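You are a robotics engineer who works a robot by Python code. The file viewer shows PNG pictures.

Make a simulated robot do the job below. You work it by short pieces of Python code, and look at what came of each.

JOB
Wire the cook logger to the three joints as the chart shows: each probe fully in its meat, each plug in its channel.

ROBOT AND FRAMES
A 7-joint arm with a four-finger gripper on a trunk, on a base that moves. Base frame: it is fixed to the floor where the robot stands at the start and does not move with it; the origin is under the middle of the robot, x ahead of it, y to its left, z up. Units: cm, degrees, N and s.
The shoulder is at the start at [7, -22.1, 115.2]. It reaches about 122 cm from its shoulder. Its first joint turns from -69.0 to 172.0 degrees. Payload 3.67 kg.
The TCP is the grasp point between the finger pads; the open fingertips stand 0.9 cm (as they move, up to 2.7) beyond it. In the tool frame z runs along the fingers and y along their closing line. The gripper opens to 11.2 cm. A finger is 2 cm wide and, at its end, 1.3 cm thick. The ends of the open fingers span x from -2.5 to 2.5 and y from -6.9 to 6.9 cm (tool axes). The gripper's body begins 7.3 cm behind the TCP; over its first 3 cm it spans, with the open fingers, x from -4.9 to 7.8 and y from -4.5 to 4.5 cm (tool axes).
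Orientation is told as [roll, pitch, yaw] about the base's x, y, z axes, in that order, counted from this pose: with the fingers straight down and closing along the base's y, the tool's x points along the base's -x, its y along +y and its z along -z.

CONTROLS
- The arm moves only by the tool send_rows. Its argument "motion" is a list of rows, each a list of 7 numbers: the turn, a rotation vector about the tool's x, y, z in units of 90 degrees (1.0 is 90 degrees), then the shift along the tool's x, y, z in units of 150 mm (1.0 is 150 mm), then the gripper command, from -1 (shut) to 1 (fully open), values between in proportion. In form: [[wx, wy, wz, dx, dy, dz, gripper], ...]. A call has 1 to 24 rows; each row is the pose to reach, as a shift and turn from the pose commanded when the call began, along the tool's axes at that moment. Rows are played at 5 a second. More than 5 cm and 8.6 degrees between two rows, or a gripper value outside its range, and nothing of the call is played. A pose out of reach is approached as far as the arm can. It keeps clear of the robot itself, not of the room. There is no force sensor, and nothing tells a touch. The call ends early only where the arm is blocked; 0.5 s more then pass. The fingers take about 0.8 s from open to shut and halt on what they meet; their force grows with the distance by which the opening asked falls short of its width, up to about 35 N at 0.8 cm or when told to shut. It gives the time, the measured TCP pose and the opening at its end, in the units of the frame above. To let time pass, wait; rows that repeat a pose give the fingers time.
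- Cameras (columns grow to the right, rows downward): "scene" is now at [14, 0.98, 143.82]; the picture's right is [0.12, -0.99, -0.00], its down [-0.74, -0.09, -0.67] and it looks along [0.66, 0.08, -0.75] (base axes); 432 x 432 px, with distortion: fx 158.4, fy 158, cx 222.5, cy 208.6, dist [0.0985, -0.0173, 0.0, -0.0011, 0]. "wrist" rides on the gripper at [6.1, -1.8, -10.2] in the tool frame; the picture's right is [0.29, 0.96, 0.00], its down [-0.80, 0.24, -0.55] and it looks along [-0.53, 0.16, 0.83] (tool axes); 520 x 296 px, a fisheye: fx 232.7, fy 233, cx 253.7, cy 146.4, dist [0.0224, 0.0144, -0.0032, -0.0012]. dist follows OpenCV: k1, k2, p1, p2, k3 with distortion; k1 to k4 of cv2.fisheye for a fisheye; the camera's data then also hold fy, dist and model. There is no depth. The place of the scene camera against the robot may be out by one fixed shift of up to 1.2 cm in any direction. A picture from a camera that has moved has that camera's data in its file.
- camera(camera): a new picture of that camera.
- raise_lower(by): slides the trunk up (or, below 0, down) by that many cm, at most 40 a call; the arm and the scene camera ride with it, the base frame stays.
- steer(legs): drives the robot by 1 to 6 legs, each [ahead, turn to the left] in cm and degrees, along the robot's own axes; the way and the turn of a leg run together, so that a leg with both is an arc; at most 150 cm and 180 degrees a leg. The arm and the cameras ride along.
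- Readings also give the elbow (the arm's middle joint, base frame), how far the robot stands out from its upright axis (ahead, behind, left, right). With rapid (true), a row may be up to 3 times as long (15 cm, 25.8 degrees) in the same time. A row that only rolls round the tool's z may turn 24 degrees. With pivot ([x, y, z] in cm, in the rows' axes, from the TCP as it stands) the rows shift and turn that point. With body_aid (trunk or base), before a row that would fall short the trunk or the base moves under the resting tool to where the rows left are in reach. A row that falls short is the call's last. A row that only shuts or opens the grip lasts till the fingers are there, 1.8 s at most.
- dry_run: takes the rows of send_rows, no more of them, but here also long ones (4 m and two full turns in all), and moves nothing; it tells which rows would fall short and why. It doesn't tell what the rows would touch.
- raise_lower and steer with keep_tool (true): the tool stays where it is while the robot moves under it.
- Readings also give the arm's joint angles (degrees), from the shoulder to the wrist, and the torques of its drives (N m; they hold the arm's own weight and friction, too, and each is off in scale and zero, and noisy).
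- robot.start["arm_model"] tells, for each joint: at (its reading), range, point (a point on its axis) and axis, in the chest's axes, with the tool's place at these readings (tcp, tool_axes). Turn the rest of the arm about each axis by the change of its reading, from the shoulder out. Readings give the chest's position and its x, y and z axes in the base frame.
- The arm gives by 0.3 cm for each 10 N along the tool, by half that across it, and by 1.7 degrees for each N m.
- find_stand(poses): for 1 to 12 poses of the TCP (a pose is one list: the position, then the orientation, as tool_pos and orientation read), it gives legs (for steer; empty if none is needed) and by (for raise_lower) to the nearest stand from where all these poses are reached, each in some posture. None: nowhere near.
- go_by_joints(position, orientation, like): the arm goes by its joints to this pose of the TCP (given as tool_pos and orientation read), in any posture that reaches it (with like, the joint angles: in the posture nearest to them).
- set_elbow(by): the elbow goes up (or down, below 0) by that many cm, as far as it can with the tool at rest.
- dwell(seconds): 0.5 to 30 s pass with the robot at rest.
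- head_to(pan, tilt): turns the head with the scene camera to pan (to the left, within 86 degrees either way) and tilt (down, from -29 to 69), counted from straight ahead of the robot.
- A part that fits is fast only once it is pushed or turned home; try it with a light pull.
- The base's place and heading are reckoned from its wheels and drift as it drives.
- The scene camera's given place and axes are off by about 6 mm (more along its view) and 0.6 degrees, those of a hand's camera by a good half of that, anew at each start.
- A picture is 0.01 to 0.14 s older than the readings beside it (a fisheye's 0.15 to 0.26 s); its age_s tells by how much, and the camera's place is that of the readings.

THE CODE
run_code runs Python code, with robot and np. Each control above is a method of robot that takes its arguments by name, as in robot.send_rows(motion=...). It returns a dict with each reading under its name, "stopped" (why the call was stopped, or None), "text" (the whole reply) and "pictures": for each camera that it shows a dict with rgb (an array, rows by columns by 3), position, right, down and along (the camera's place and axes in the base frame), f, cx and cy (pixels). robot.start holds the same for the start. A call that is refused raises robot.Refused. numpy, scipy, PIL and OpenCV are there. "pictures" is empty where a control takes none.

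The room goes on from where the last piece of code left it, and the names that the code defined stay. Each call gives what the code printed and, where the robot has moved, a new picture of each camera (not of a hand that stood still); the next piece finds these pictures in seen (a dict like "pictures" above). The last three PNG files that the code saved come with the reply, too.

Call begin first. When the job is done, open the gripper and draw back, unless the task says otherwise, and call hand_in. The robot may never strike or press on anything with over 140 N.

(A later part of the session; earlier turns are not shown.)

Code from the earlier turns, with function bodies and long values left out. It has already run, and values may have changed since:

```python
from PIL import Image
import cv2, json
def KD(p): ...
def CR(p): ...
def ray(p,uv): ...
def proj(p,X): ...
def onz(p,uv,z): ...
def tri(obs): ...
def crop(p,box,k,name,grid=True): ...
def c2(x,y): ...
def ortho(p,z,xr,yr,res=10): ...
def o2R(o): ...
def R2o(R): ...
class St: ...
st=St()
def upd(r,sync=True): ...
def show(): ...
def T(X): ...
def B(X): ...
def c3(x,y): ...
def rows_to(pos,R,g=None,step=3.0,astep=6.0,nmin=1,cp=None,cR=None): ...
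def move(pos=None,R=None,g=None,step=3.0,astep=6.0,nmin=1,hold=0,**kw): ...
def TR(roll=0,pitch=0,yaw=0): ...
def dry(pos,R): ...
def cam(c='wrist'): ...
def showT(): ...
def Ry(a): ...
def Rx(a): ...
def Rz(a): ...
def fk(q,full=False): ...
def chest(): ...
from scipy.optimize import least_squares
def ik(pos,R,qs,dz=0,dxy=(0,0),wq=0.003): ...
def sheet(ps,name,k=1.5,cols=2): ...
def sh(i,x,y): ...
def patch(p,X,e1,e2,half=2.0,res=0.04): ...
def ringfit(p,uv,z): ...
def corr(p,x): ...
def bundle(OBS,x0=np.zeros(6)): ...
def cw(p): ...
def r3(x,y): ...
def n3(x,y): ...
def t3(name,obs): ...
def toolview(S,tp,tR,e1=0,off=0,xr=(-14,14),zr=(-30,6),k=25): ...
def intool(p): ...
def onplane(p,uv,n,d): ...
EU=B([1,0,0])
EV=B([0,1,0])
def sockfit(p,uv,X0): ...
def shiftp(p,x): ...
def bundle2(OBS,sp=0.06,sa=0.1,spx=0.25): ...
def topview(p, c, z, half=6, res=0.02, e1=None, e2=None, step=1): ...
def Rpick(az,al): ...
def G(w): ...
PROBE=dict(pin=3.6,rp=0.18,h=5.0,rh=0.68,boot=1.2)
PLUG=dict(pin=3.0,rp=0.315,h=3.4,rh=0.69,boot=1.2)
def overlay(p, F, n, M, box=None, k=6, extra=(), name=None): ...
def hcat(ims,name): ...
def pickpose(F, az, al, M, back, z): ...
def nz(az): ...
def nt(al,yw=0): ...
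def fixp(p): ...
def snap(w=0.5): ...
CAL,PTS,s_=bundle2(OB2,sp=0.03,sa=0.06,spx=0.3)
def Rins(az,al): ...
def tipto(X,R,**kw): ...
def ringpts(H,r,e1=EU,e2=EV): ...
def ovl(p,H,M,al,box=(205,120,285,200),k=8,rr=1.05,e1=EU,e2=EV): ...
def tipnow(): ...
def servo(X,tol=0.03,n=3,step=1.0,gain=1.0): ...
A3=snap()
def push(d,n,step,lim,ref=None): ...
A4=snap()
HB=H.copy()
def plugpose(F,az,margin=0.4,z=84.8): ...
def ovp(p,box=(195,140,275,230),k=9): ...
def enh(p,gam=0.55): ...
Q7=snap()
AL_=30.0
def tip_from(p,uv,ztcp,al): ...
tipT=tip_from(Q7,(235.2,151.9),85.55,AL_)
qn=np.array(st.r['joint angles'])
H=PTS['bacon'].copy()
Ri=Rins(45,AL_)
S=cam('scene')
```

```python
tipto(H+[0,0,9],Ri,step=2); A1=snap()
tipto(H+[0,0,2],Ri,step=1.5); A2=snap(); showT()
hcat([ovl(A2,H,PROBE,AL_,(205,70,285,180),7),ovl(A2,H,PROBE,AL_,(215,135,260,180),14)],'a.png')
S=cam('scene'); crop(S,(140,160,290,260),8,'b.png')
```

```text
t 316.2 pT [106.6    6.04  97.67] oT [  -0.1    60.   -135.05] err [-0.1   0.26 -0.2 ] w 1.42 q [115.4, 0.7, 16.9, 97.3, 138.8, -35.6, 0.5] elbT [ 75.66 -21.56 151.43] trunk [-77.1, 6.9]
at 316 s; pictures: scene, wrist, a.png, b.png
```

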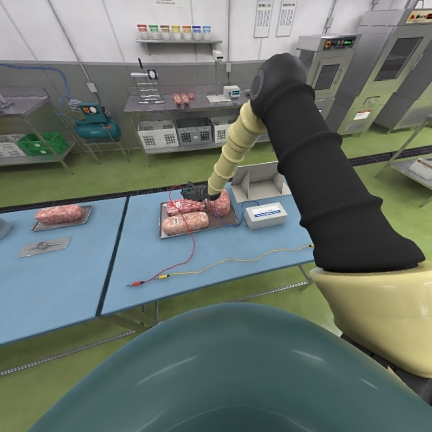

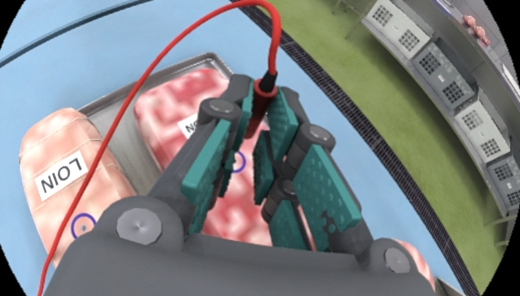

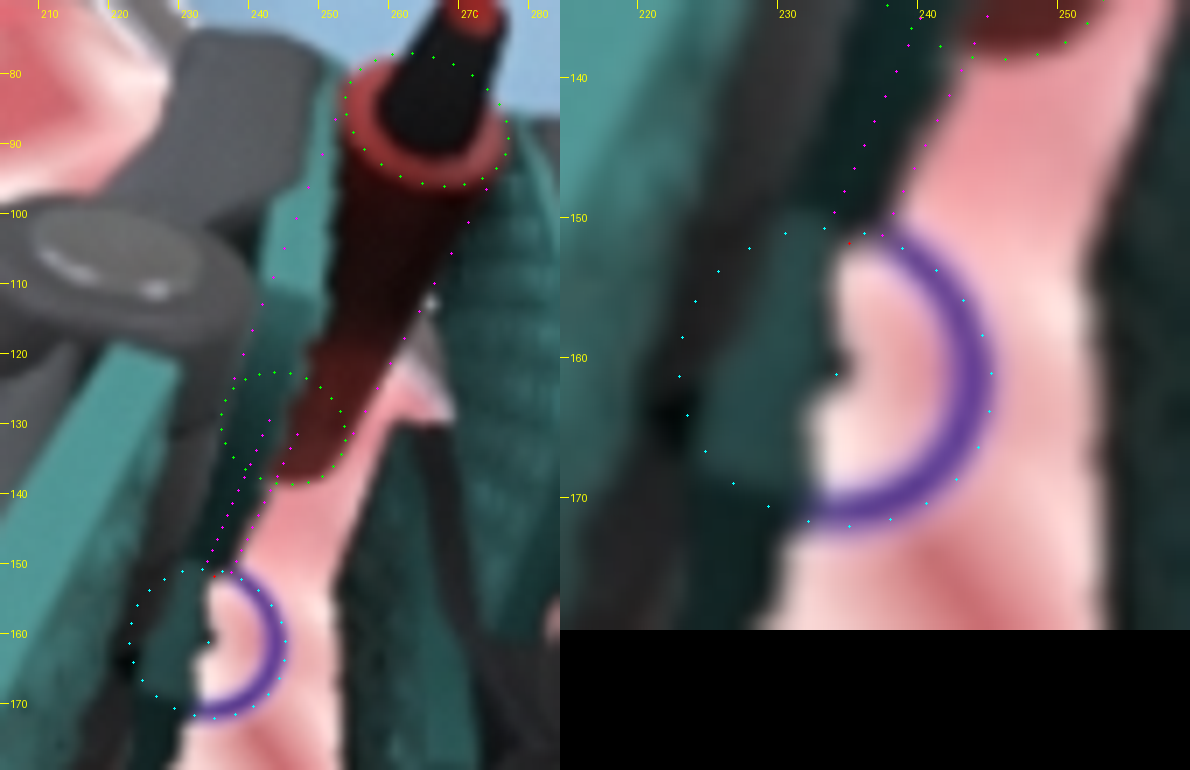

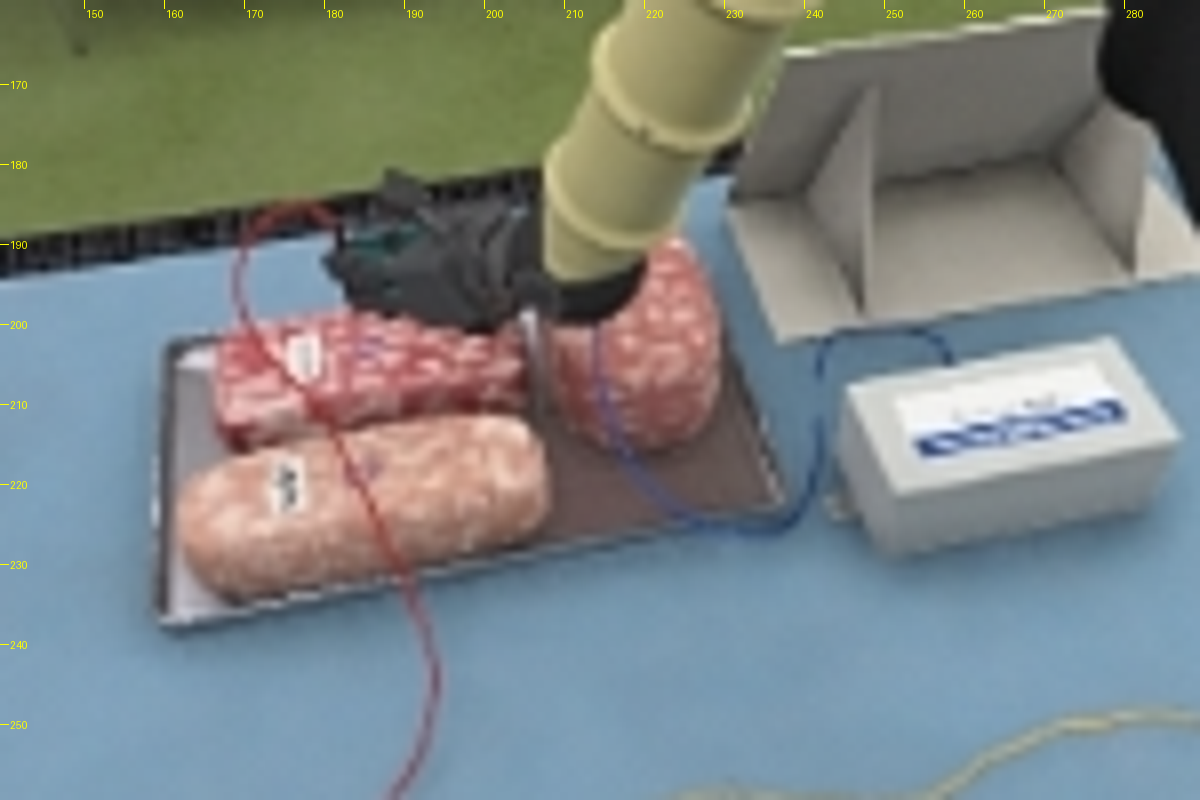

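```python
def arcfit(p,H,r0=1.05,free=False):
    pc=cw(p); im,A,Bb=patch(pc,H,EU,EV,1.8,0.04)
    uv=proj(pc,H+A.reshape(-1,1)*EU+Bb.reshape(-1,1)*EV).reshape(A.shape+(2,))
    imf=im.astype(float); fing=((imf.sum(2)<300)&(imf[...,2]<imf[...,1]+20))|((imf[...,2]<70))
    fing=cv2.dilate(fing.astype(np.uint8),np.ones((9,9)))>0
    v=imf[...,2]-imf[...,0]; m=~fing
    def f(x):
        r=np.hypot(A-x[0],Bb-x[1]); rr=x[5] if free else r0
        return (x[2]+x[3]*np.exp(-((r-rr)/x[4])**2)-v)[m]
    s=least_squares(f,[0,0,-60,110,.18,r0],loss='soft_l1',f_scale=12); x=s.x
    return H+x[0]*EU+x[1]*EV,x
for fr in (False,True):
    Hn,x=arcfit(A2,H,free=fr); print(T(Hn),x,proj(cw(A2),Hn))
print(T(H))
print(T(onz(S,(132,284),82.7)),T(onz(S,(163,276),82.7)))
crop(S,(100,230,220,320),10,'a.png')
```

```text
[108.67   7.98  88.07] [ -0.07   0.15 -56.5  105.11   0.2    1.05] [232.81 160.35]
[108.7    7.95  88.07] [ -0.04   0.12 -56.57 105.18   0.2    1.02] [233.22 160.45]
[108.74   7.83  88.07]
[66.5  32.93 82.7 ] [66.84 19.81 82.7 ]
at 316 s; pictures: a.png
```

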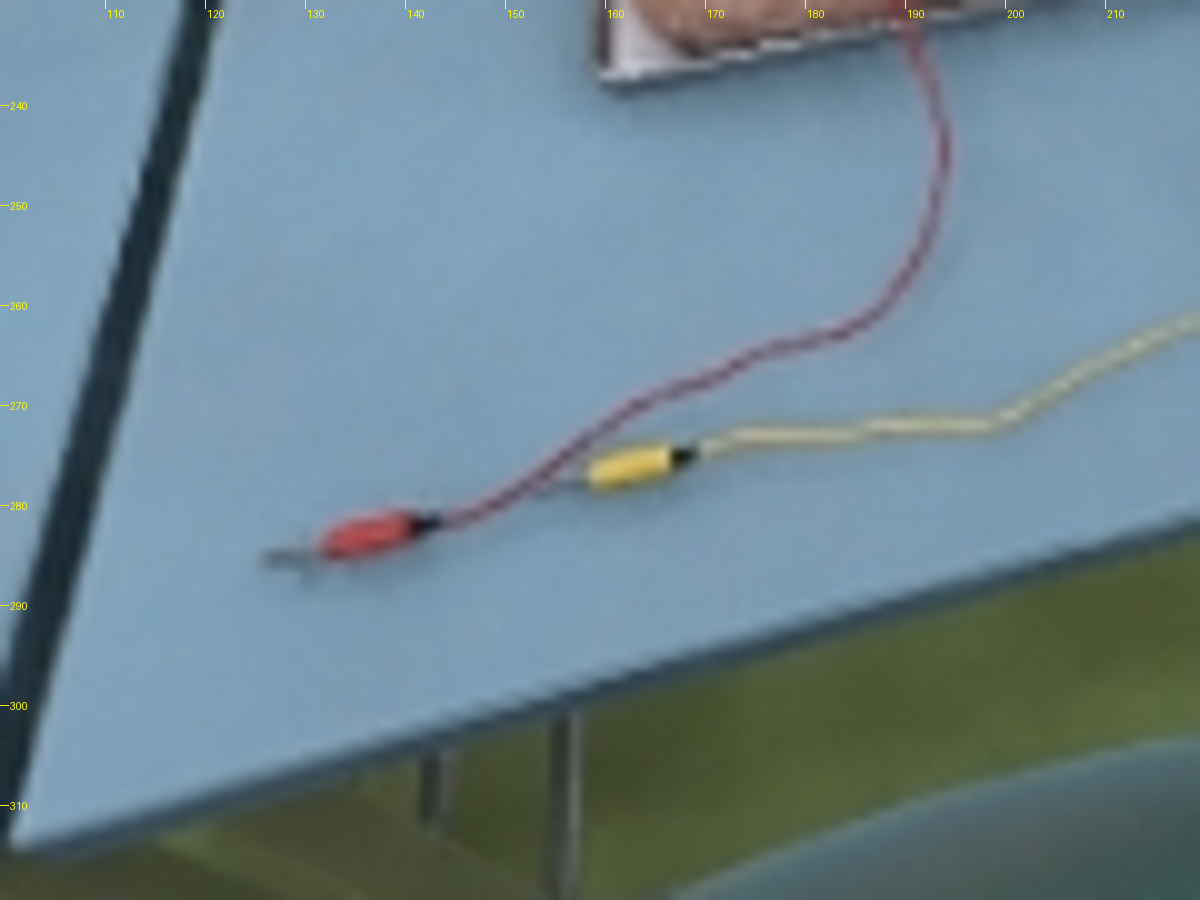

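```python
print('ham check',proj(cw(A3),arcfit(A3,HB)[0]),proj(cw(A4),arcfit(A4,HB)[0]))
H=B([108.68,7.97,88.07])
servo(H+[0,0,0.5],n=1); A3r=snap()
Hn,x=arcfit(A3r,H); print(T(Hn),x,'tip-H',T(tipnow()-Hn))
hcat([ovl(A3r,Hn,PROBE,AL_,(215,130,260,175),14),crop(A3r,(215,130,260,175),14,None)],'a.png')
```

```text
ham check [233.07 161.44] [235.51 154.3 ]
[108.87   7.94  88.07] [  0.19  -0.03 -46.27 100.05   0.18   1.05] tip-H [ 0.03 -0.05  0.71]
at 317 s; pictures: scene, wrist, a.png
```

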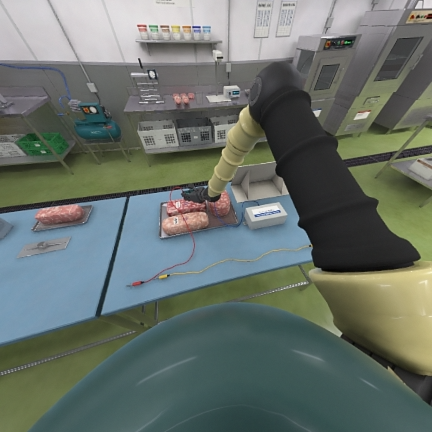

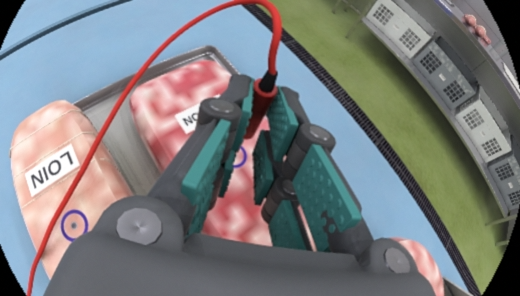

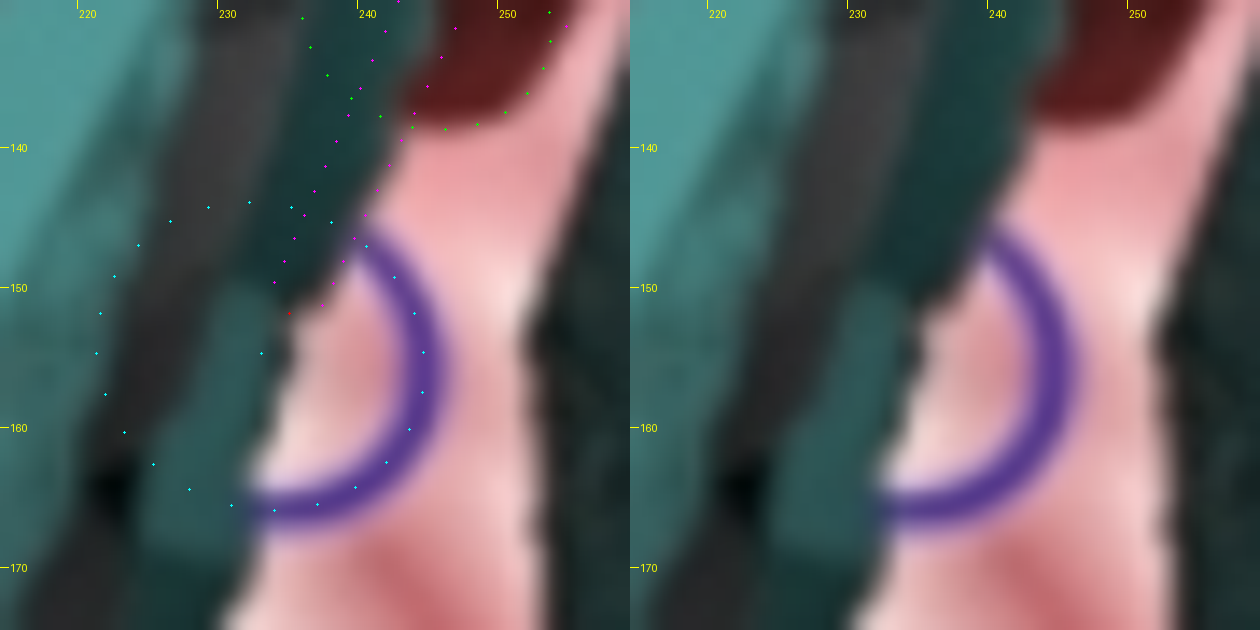

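```python
H=Hn; e0=B([0,0.15,-0.1]); print(T(st.p-st.cp))
e0=0.5*(e0+(st.p-st.cp))
ok=push([0,0,-1],8,0.17,0.27)
A4r=snap(); Hn,x=arcfit(A4r,H); print(T(Hn),'tip-H',T(tipnow()-Hn))
hcat([ovl(A4r,Hn,PROBE,AL_,(215,130,260,175),14),crop(A4r,(205,70,285,180),6,None)],'a.png')
```

```text
[0.11 0.18 0.01]
depth -0.50 lag 0.02 tip-H [-0.06 -0.04  0.5 ] e [-0.05  0.02  0.02] [   0.     60.1  -135.05] 1.42 [72.14, -0.36, 4.08, -5.48, 0.32, -2.08]
depth -0.31 lag -0.00 tip-H [-0.08 -0.02  0.31] e [-0.06  0.03 -0.  ] [  -0.1    60.1  -135.05] 1.42 [72.39, -0.18, 4.16, -5.77, 0.38, -2.07]
depth -0.03 lag -0.11 tip-H [-0.06 -0.13  0.03] e [-0.05 -0.06 -0.11] [   0.     60.1  -135.05] 1.42 [72.77, -0.53, 4.04, -5.34, 0.33, -2.04]
depth 0.10 lag -0.07 tip-H [-0.11  0.02 -0.1 ] e [-0.07  0.08 -0.07] [  -0.2    60.   -135.15] 1.42 [72.34, 0.25, 4.21, -5.97, 0.38, -2.04]
depth 0.20 lag -0.00 tip-H [-0.09 -0.09 -0.2 ] e [-0.04 -0.04 -0.  ] [  -0.3    60.   -135.05] 1.42 [72.34, 0.97, 4.04, -5.97, 0.36, -1.91]
depth 0.35 lag 0.03 tip-H [-0.09 -0.12 -0.35] e [-0.04 -0.07  0.03] [  -0.4    59.9  -135.25] 1.42 [72.11, 0.7, 4.24, -6.28, 0.29, -1.99]
depth 0.57 lag -0.02 tip-H [-0.04 -0.03 -0.57] e [ 0.02  0.02 -0.02] [  -0.4    59.9  -135.25] 1.42 [73.12, 0.95, 3.97, -5.95, 0.4, -1.92]
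depth 0.68 lag 0.04 tip-H [-0.16  0.01 -0.68] e [-0.11  0.09  0.04] [  -0.2    59.8  -135.15] 1.42 [71.94, 0.63, 3.7, -6.41, 0.33, -2.07]
[108.73   7.98  88.07] tip-H [-0.02 -0.01 -0.69]
at 323 s; pictures: scene, wrist, a.png
```

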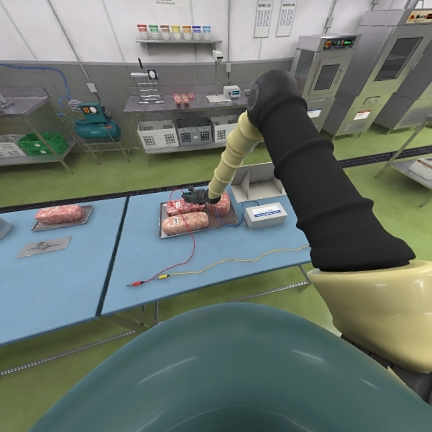

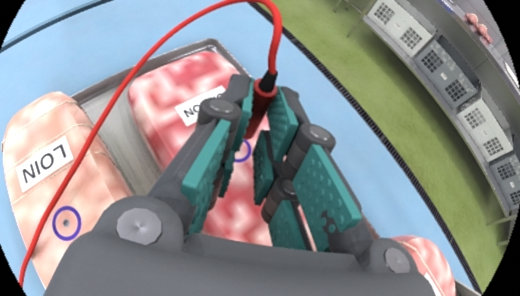

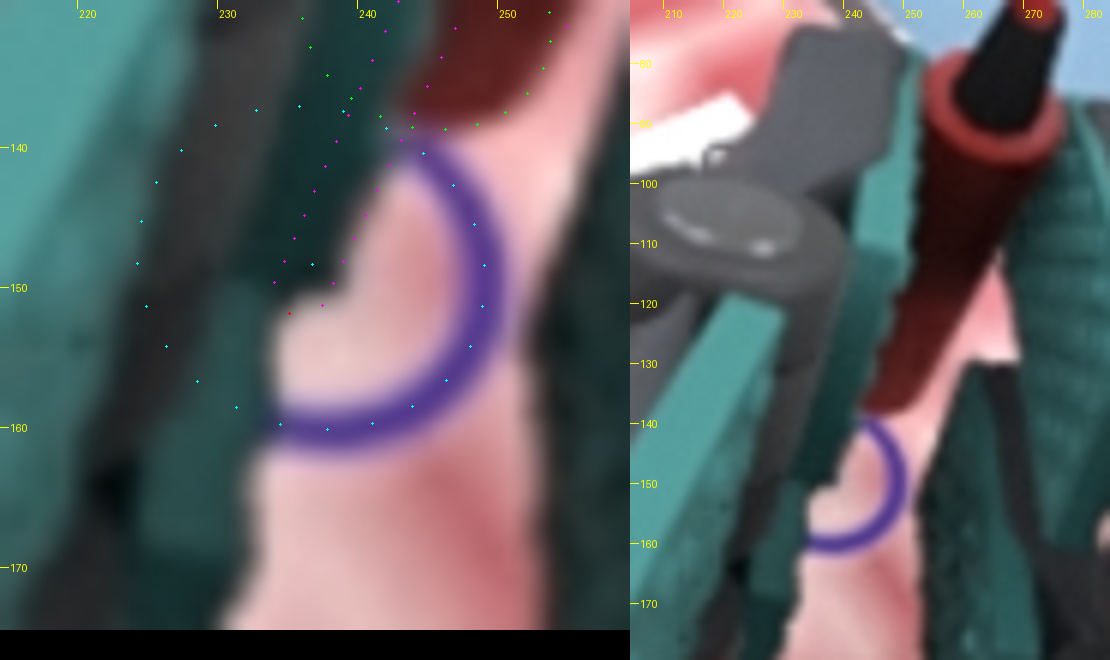

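```python
H=Hn
ok=push([0,0,-1],9,0.31,0.4)
if ok: ok=push([0,0,-1],10,0.17,0.6)
A6=snap(); S=cam('scene'); hcat([ovl(A6,H,PROBE,AL_,(205,70,285,180),7),crop(A6,(205,70,285,180),7,None),crop(S,(165,175,235,230),12,None)],'a.png')
```

```text
depth 1.08 lag -0.05 tip-H [ 0.12 -0.06 -1.08] e [ 0.02  0.06 -0.05] [  -0.1    59.9  -135.15] 1.42 [74.06, -0.06, 4.16, -6.34, 0.29, -2.14]
depth 1.28 lag 0.05 tip-H [ 0.09 -0.02 -1.28] e [-0.03  0.08  0.05] [  -0.2    60.1  -135.25] 1.42 [71.03, 0.2, 4.03, -5.63, 0.38, -1.63]
depth 1.76 lag -0.13 tip-H [ 0.09  0.06 -1.76] e [-0.02  0.12 -0.13] [  -0.4    60.3  -135.05] 1.42 [71.8, 0.52, 3.67, -5.36, 0.32, -1.51]
depth 2.04 lag -0.10 tip-H [ 0.03  0.06 -2.04] e [-0.09  0.11 -0.1 ] [  -0.4    60.3  -135.05] 1.42 [71.2, 0.28, 3.5, -4.6, 0.4, -1.52]
depth 2.24 lag 0.01 tip-H [ 0.09 -0.05 -2.24] e [-0.04  0.02  0.01] [  -0.1    60.3  -134.85] 1.42 [67.09, -0.12, 2.29, -3.9, 0.61, -0.51]
depth 2.46 lag 0.10 tip-H [ 0.09 -0.03 -2.46] e [-0.04  0.06  0.1 ] [   0.     60.2  -134.85] 1.42 [67.59, -0.67, 2.53, -3.64, 0.29, -0.5]
depth 2.77 lag 0.10 tip-H [ 0.17 -0.09 -2.77] e [ 0.04 -0.    0.1 ] [   0.     60.2  -134.85] 1.42 [67.66, -0.19, 2.67, -4.11, 0.51, -0.54]
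depth 3.01 lag 0.17 tip-H [ 0.23 -0.17 -3.01] e [ 0.1  -0.08  0.17] [   0.     60.2  -134.85] 1.42 [66.96, -0.16, 2.65, -4.5, 0.57, -0.55]
depth 3.24 lag 0.25 tip-H [ 0.03 -0.04 -3.24] e [-0.12  0.05  0.25] [   0.2    60.3  -134.75] 1.42 [67.89, -0.25, 2.73, -4.69, 0.25, -0.74]
depth 3.46 lag 0.19 tip-H [ 0.11 -0.08 -3.46] e [-0.04 -0.    0.19] [   0.1    60.4  -134.75] 1.42 [68.01, 0.12, 2.8, -4.29, 0.48, -0.53]
depth 3.68 lag 0.14 tip-H [ 0.11 -0.09 -3.68] e [-0.04 -0.01  0.14] [   0.1    60.4  -134.75] 1.42 [66.94, -0.45, 2.64, -4.36, 0.46, -0.47]
depth 3.72 lag 0.27 tip-H [ 0.02 -0.02 -3.72] e [-0.15  0.07  0.27] [   0.3    60.4  -134.65] 1.42 [66.64, -0.53, 3.07, -3.71, 0.36, -0.53]
depth 3.72 lag 0.43 tip-H [ 0.01 -0.01 -3.72] e [-0.16  0.05  0.43] [   0.2    60.6  -134.55] 1.42 [63.24, -0.31, 2.05, -2.28, 0.58, 0.32]
depth 3.74 lag 0.58 tip-H [ 0.02 -0.   -3.74] e [-0.16  0.05  0.58] [   0.2    60.7  -134.65] 1.42 [57.83, -1.16, 1.64, -1.0, 0.33, 1.34]
depth 3.72 lag 0.74 tip-H [ 0.06  0.03 -3.72] e [-0.17  0.04  0.74] [   0.3    61.1  -134.45] 1.42 [51.43, -1.28, -0.05, 1.07, 0.49, 3.06]
at 331 s; pictures: scene, wrist, a.png
```

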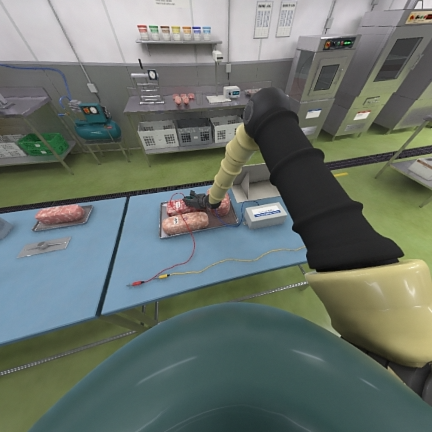

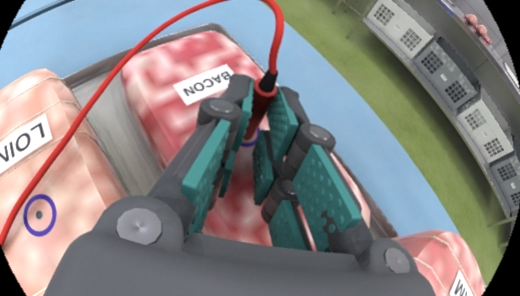

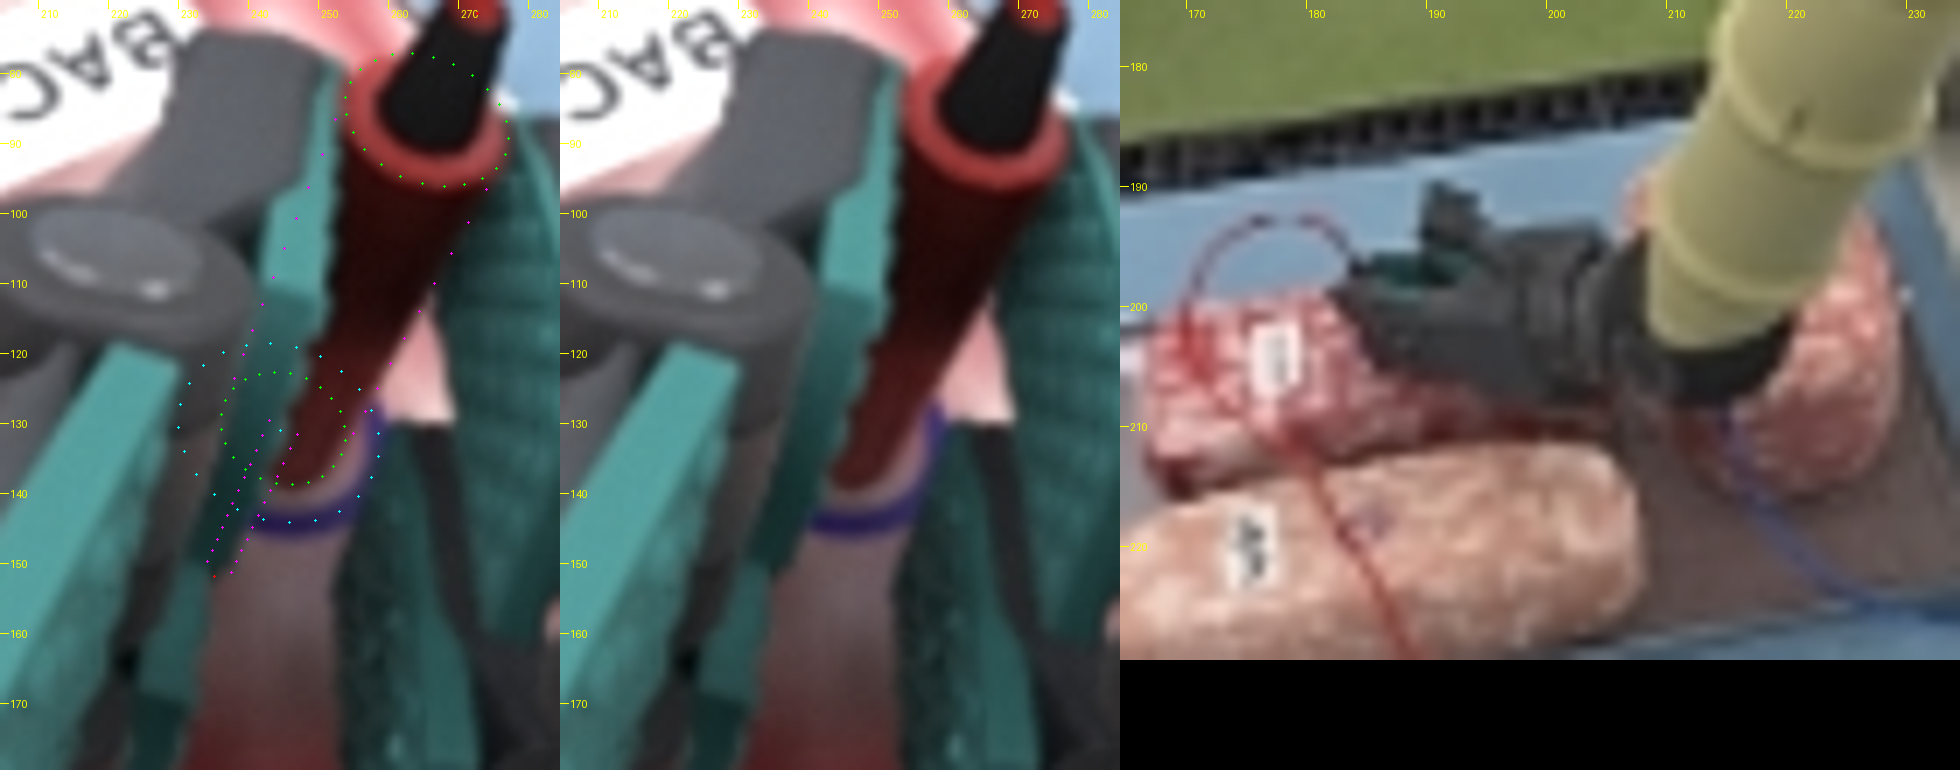

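```python
HR=H.copy()
move(st.cp+[0,0,0.6],hold=1)
move(g=G(3.2),hold=3); A7=snap()
move(st.cp+np.array([0,0,0.3])-st.cR[:,2]*5,step=1.5); A8=snap()
move(st.cp+B([0,0,1])-st.cR[:,2]*2,g=G(6),step=1.5,hold=2); A9=snap(); showT()
hcat([overlay(cw(A7),H,[0,0,-1],PROBE,box=(220,60,300,160),k=8,extra=[ringpts(H,1.05)]),overlay(cw(A8),H,[0,0,-1],PROBE,box=(220,35,300,135),k=8,extra=[ringpts(H,1.05)]),crop(A9,(220,25,300,125),8,None)],'a.png')
```

```text
t 336.7 pT [102.53   1.68  96.57] oT [   0.7    60.   -134.25] err [ 0.06  0.31 -0.23] w 5.98 q [116.4, 3.2, 14.3, 103.9, 138.7, -40.7, -2.8] elbT [ 75.22 -24.14 152.23] trunk [-77.1, 6.9]
at 337 s; pictures: scene, wrist, a.png
```

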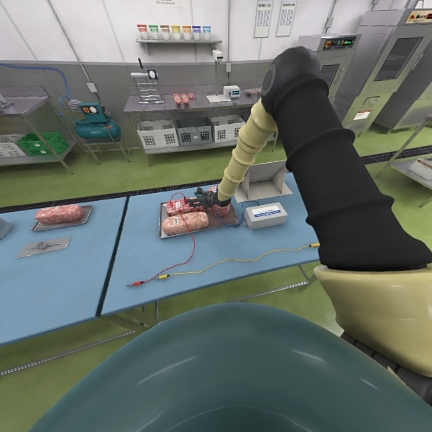

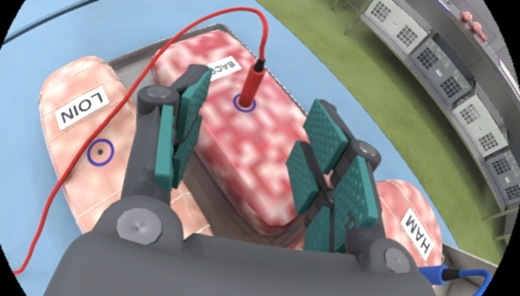

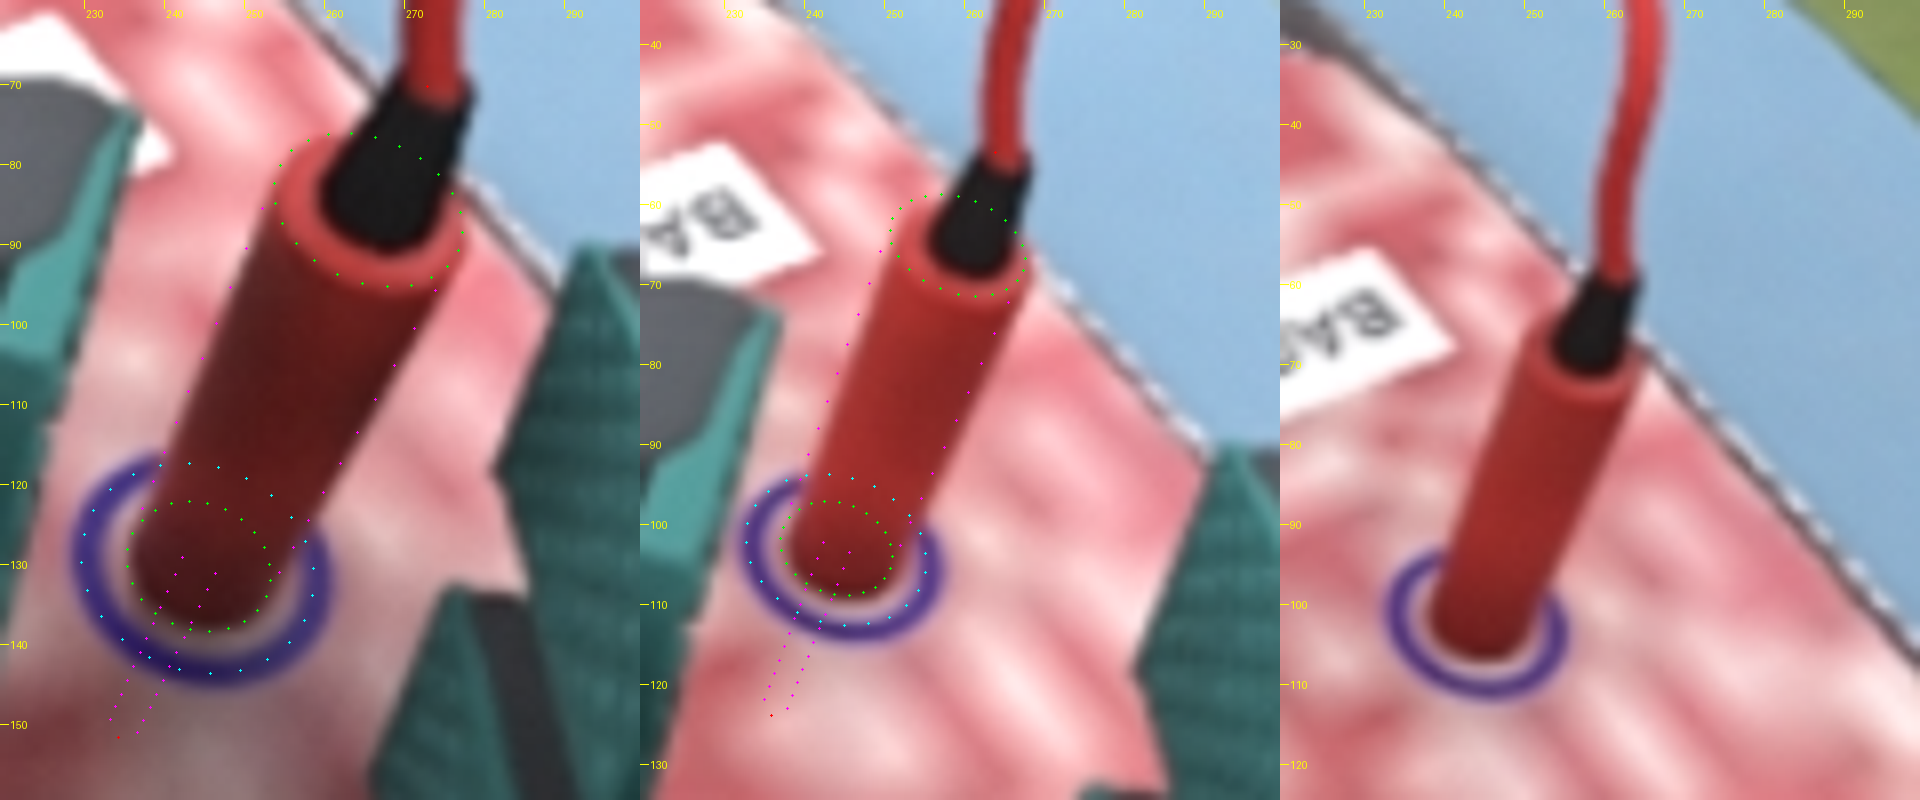

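```python
move(st.cp+B([-3,-2,12]),g=G(4)); move(B([88,-10,118]))
print(ik(B([67,31,85]),TR(0,0,90),np.array([105,0,55,105,-75,-45,10.])))
qs,e,el,wr=ik(B([74,0,114]),TR(0,0,90),np.array([125,28,60,122,-70,-60,-5.])); print(qs,e,el)
r=upd(robot.go_by_joints(position=list(B([74,0,114])),orientation=list(R2o(TR(0,0,90))),like=list(qs))); showT()
print(dry(B([67,30,92]),TR(0,0,90)))
move(B([68,26,102]),TR(0,0,90),g=G(5)); move(B([67,30,92])); P1=snap(); showT()
S=cam('scene'); crop(S,(90,110,370,310),5,'a.png')
Image.fromarray(topview(P1,(67,33),82.66,6,.015)).save('b.png')
```

```text
(array([101.32, -17.81,  50.84,  98.  , -82.7 , -46.73,  19.07]), np.float64(0.0005568284455505124), array([ 75.1 ,  -3.52, 139.71]), array([ 67.  ,  31.01, 107.15]))
[124.63  26.26  58.02 125.87 -71.22 -61.38  -3.99] 9.449211866259311e-05 [ 67.58 -42.36 158.1 ]
t 346.2 pT [ 74.    -0.02 114.  ] oT [ 0.    0.2  89.95] err [0. 0. 0.] w 3.97 q [124.1, 26.7, 58.9, 125.9, -71.7, -62.4, -3.6] elbT [ 67.92 -42.48 157.3 ] trunk [-77.1, 6.9]
every row is in reach
t 350.4 pT [66.97 30.17 91.99] oT [-0.1  -0.1  89.95] err [-0.03  0.17 -0.01] w 4.96 q [105.5, -13.5, 56.8, 102.9, -81.0, -51.4, 18.7] elbT [ 75.48  -7.23 143.57] trunk [-77.1, 6.9]
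at 350 s; pictures: scene, wrist, a.png, b.png
```

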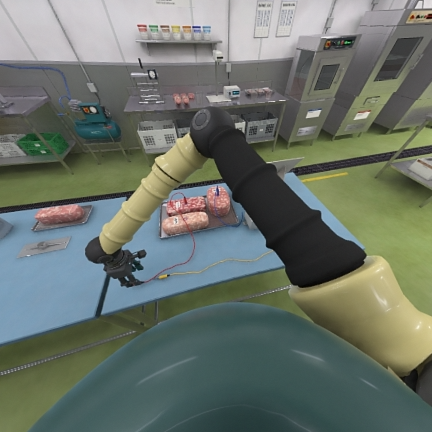

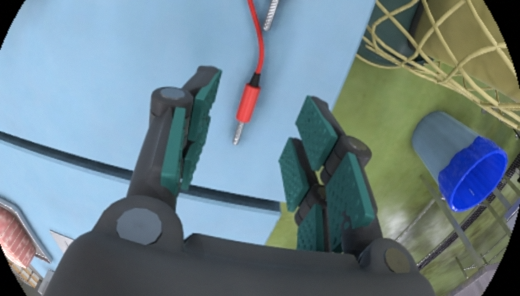

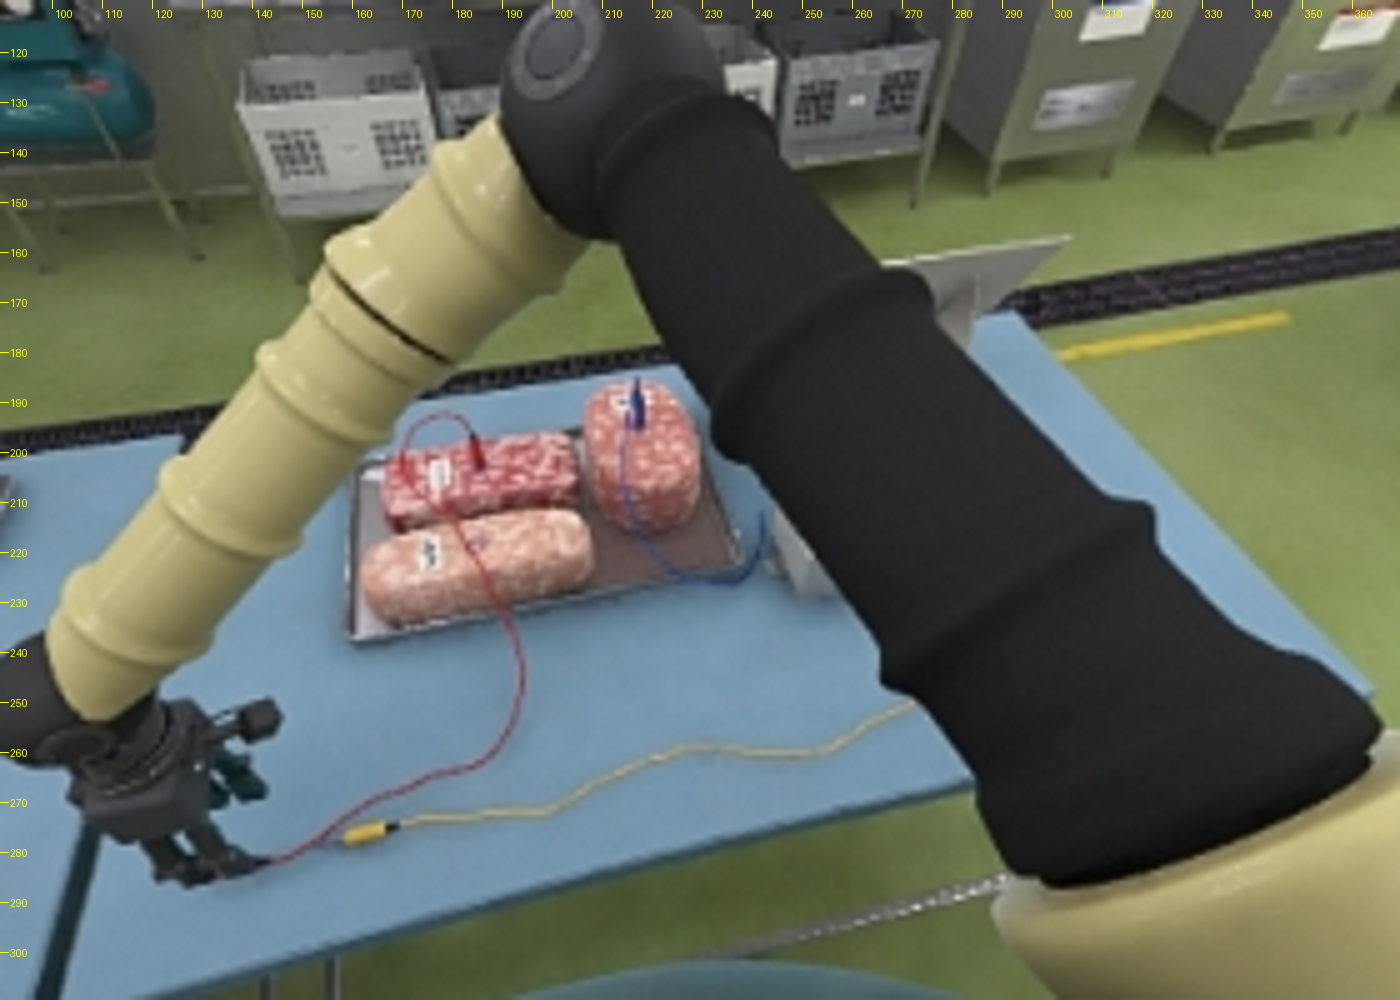

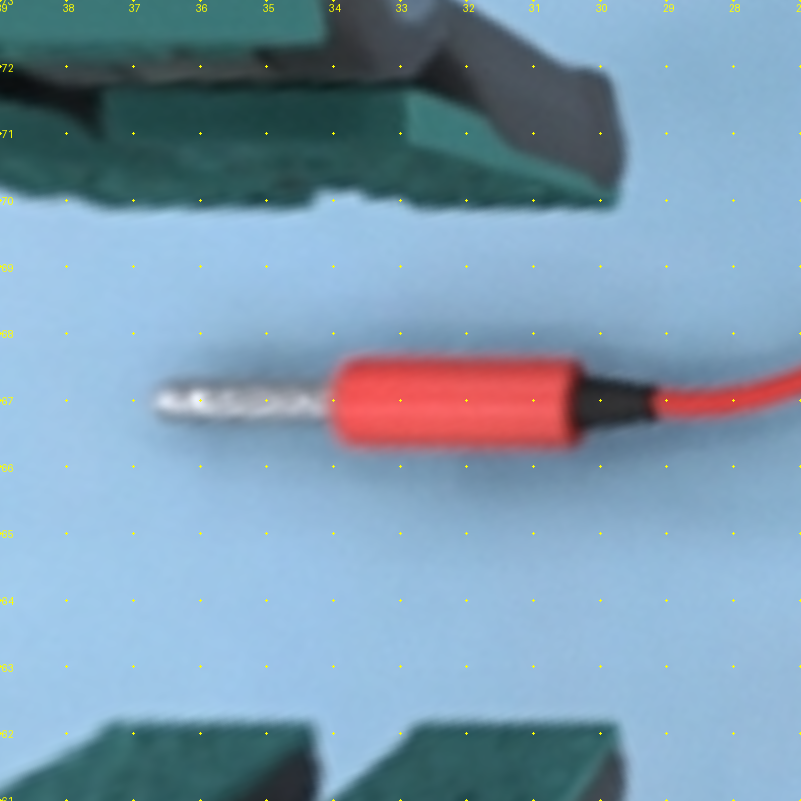

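```python
Fp=B([66.98,33.7,82.66]); azp=89.8
P,R=plugpose(Fp,azp,z=84.72)
move(P+[0,0,2.5],R,g=G(3.0),step=1.5); P2=snap(); showT()
hcat([overlay(cw(P1),Fp,nz(azp),PLUG,k=7),overlay(cw(P2),Fp,nz(azp),PLUG,k=7)],'a.png')
```

```text
t 352.2 pT [67.   30.97 87.27] oT [-0.1  -0.1  89.95] err [0.03 0.17 0.05] w 2.97 q [101.4, -15.6, 54.0, 99.6, -83.8, -49.9, 19.4] elbT [ 75.8   -5.37 140.05] trunk [-77.1, 6.9]
at 352 s; pictures: scene, wrist, a.png
```

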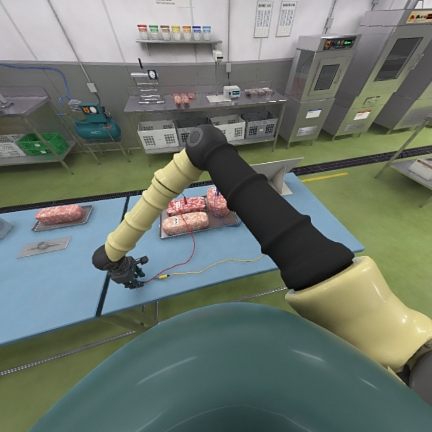

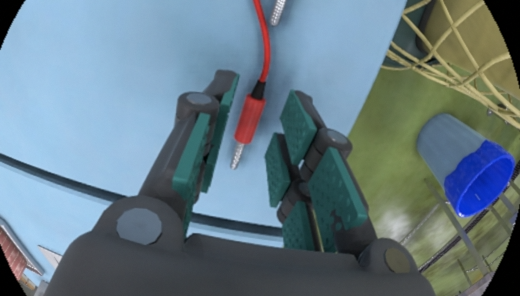

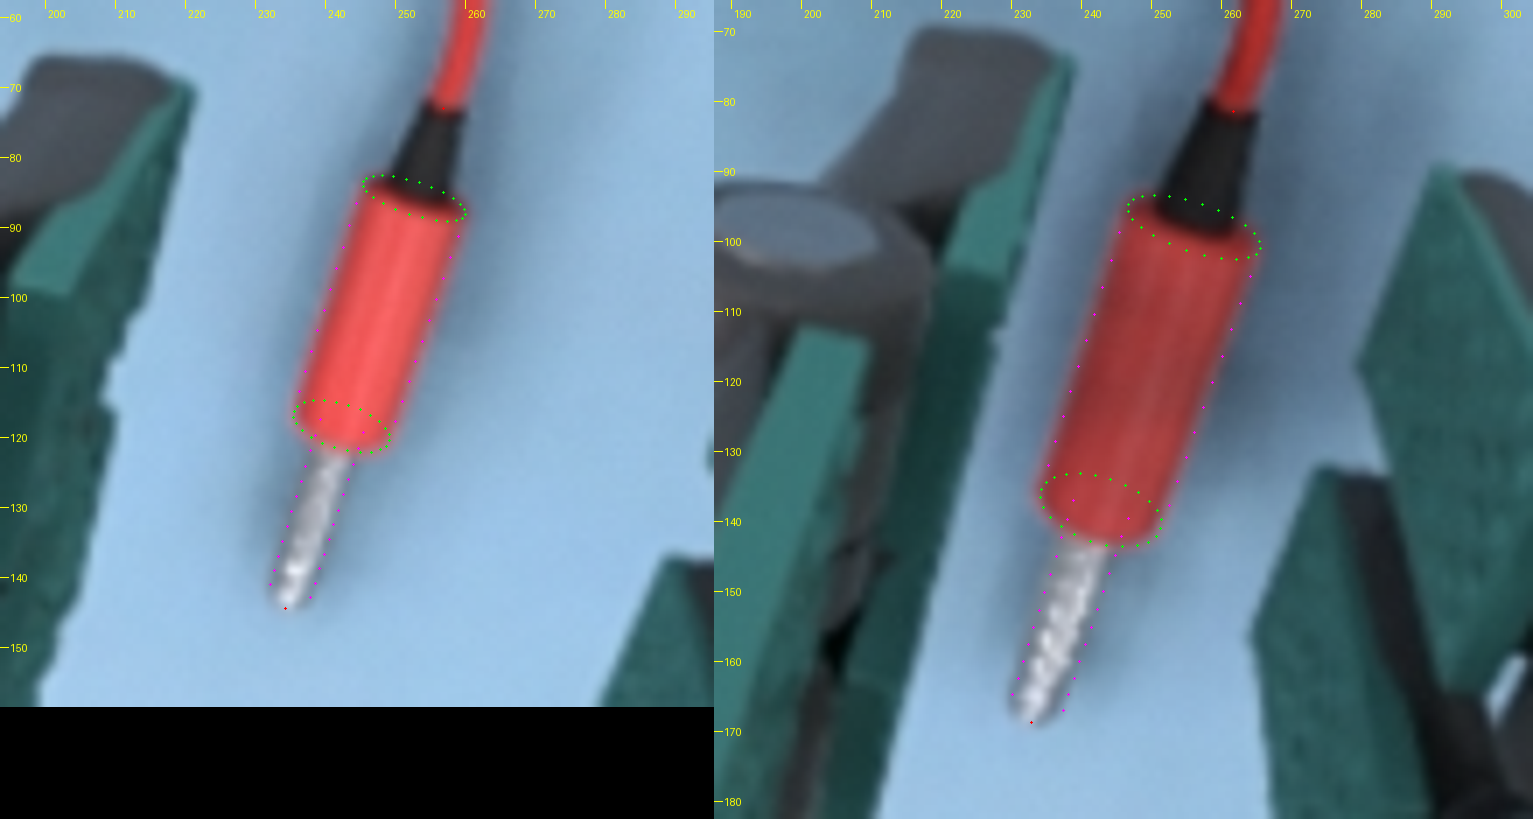

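```python
P=P+B([-0.02,-0.15,0])
move(P+[0,0,0.1],step=0.8,hold=1); showT()
move(P-[0,0,0.05],g=G(1.9),hold=1); P3=snap(); showT()
move(g=-1,hold=3); P4=snap(); showT()
move(P+[0,0,2],step=0.7); P5=snap(); showT()
hcat([overlay(cw(P3),Fp,nz(azp),PLUG,box=(200,90,290,210),k=7),crop(P4,(200,90,290,210),7,None),crop(P5,(200,90,290,210),7,None)],'a.png')
if 1.3<st.r['grip_width']<1.55:
    move(B([69,27,100]),step=2)
    move(B([74,0,106]),TR(0,0,110),step=2,astep=5)
    move(B([76,-28,102]),TR(0,0,160),step=2,astep=5); showT()
    C1=snap(); S=cam('scene'); crop(S,(130,150,330,290),6,'b.png')
```

```text
t 353.3 pT [67.04 30.85 84.8 ] oT [ 0.   -0.1  89.95] err [ 0.09  0.2  -0.02] w 2.97 q [97.5, -14.7, 54.2, 98.5, -87.5, -51.8, 20.1] elbT [ 76.2   -5.83 136.63] trunk [-77.1, 6.9]
t 354.4 pT [66.96 30.91 84.8 ] oT [ 0.   -0.1  89.95] err [0.01 0.26 0.13] w 1.89 q [97.4, -14.7, 54.1, 98.5, -87.6, -51.6, 20.1] elbT [ 76.2   -5.83 136.63] trunk [-77.1, 6.9]
t 356.0 pT [66.97 30.92 84.8 ] oT [ 0.   -0.1  89.95] err [0.02 0.27 0.13] w 1.4 q [97.4, -14.7, 54.1, 98.5, -87.6, -51.6, 20.0] elbT [ 76.2   -5.83 136.63] trunk [-77.1, 6.9]
t 357.5 pT [66.87 30.8  86.79] oT [ 0.   -0.1  89.95] err [-0.08  0.15  0.07] w 1.4 q [98.8, -14.0, 55.6, 99.6, -86.6, -52.7, 19.8] elbT [ 76.32  -6.3  137.92] trunk [-77.1, 6.9]
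t 366.5 pT [ 76.   -27.87 101.78] oT [  0.    -0.1  159.95] err [-0.    0.13 -0.22] w 1.4 q [120.5, 58.4, 42.1, 128.7, -90.5, -63.9, -96.1] elbT [ 53.74 -65.25 145.  ] trunk [-77.1, 6.9]
at 367 s; pictures: scene, wrist, a.png, b.png
```

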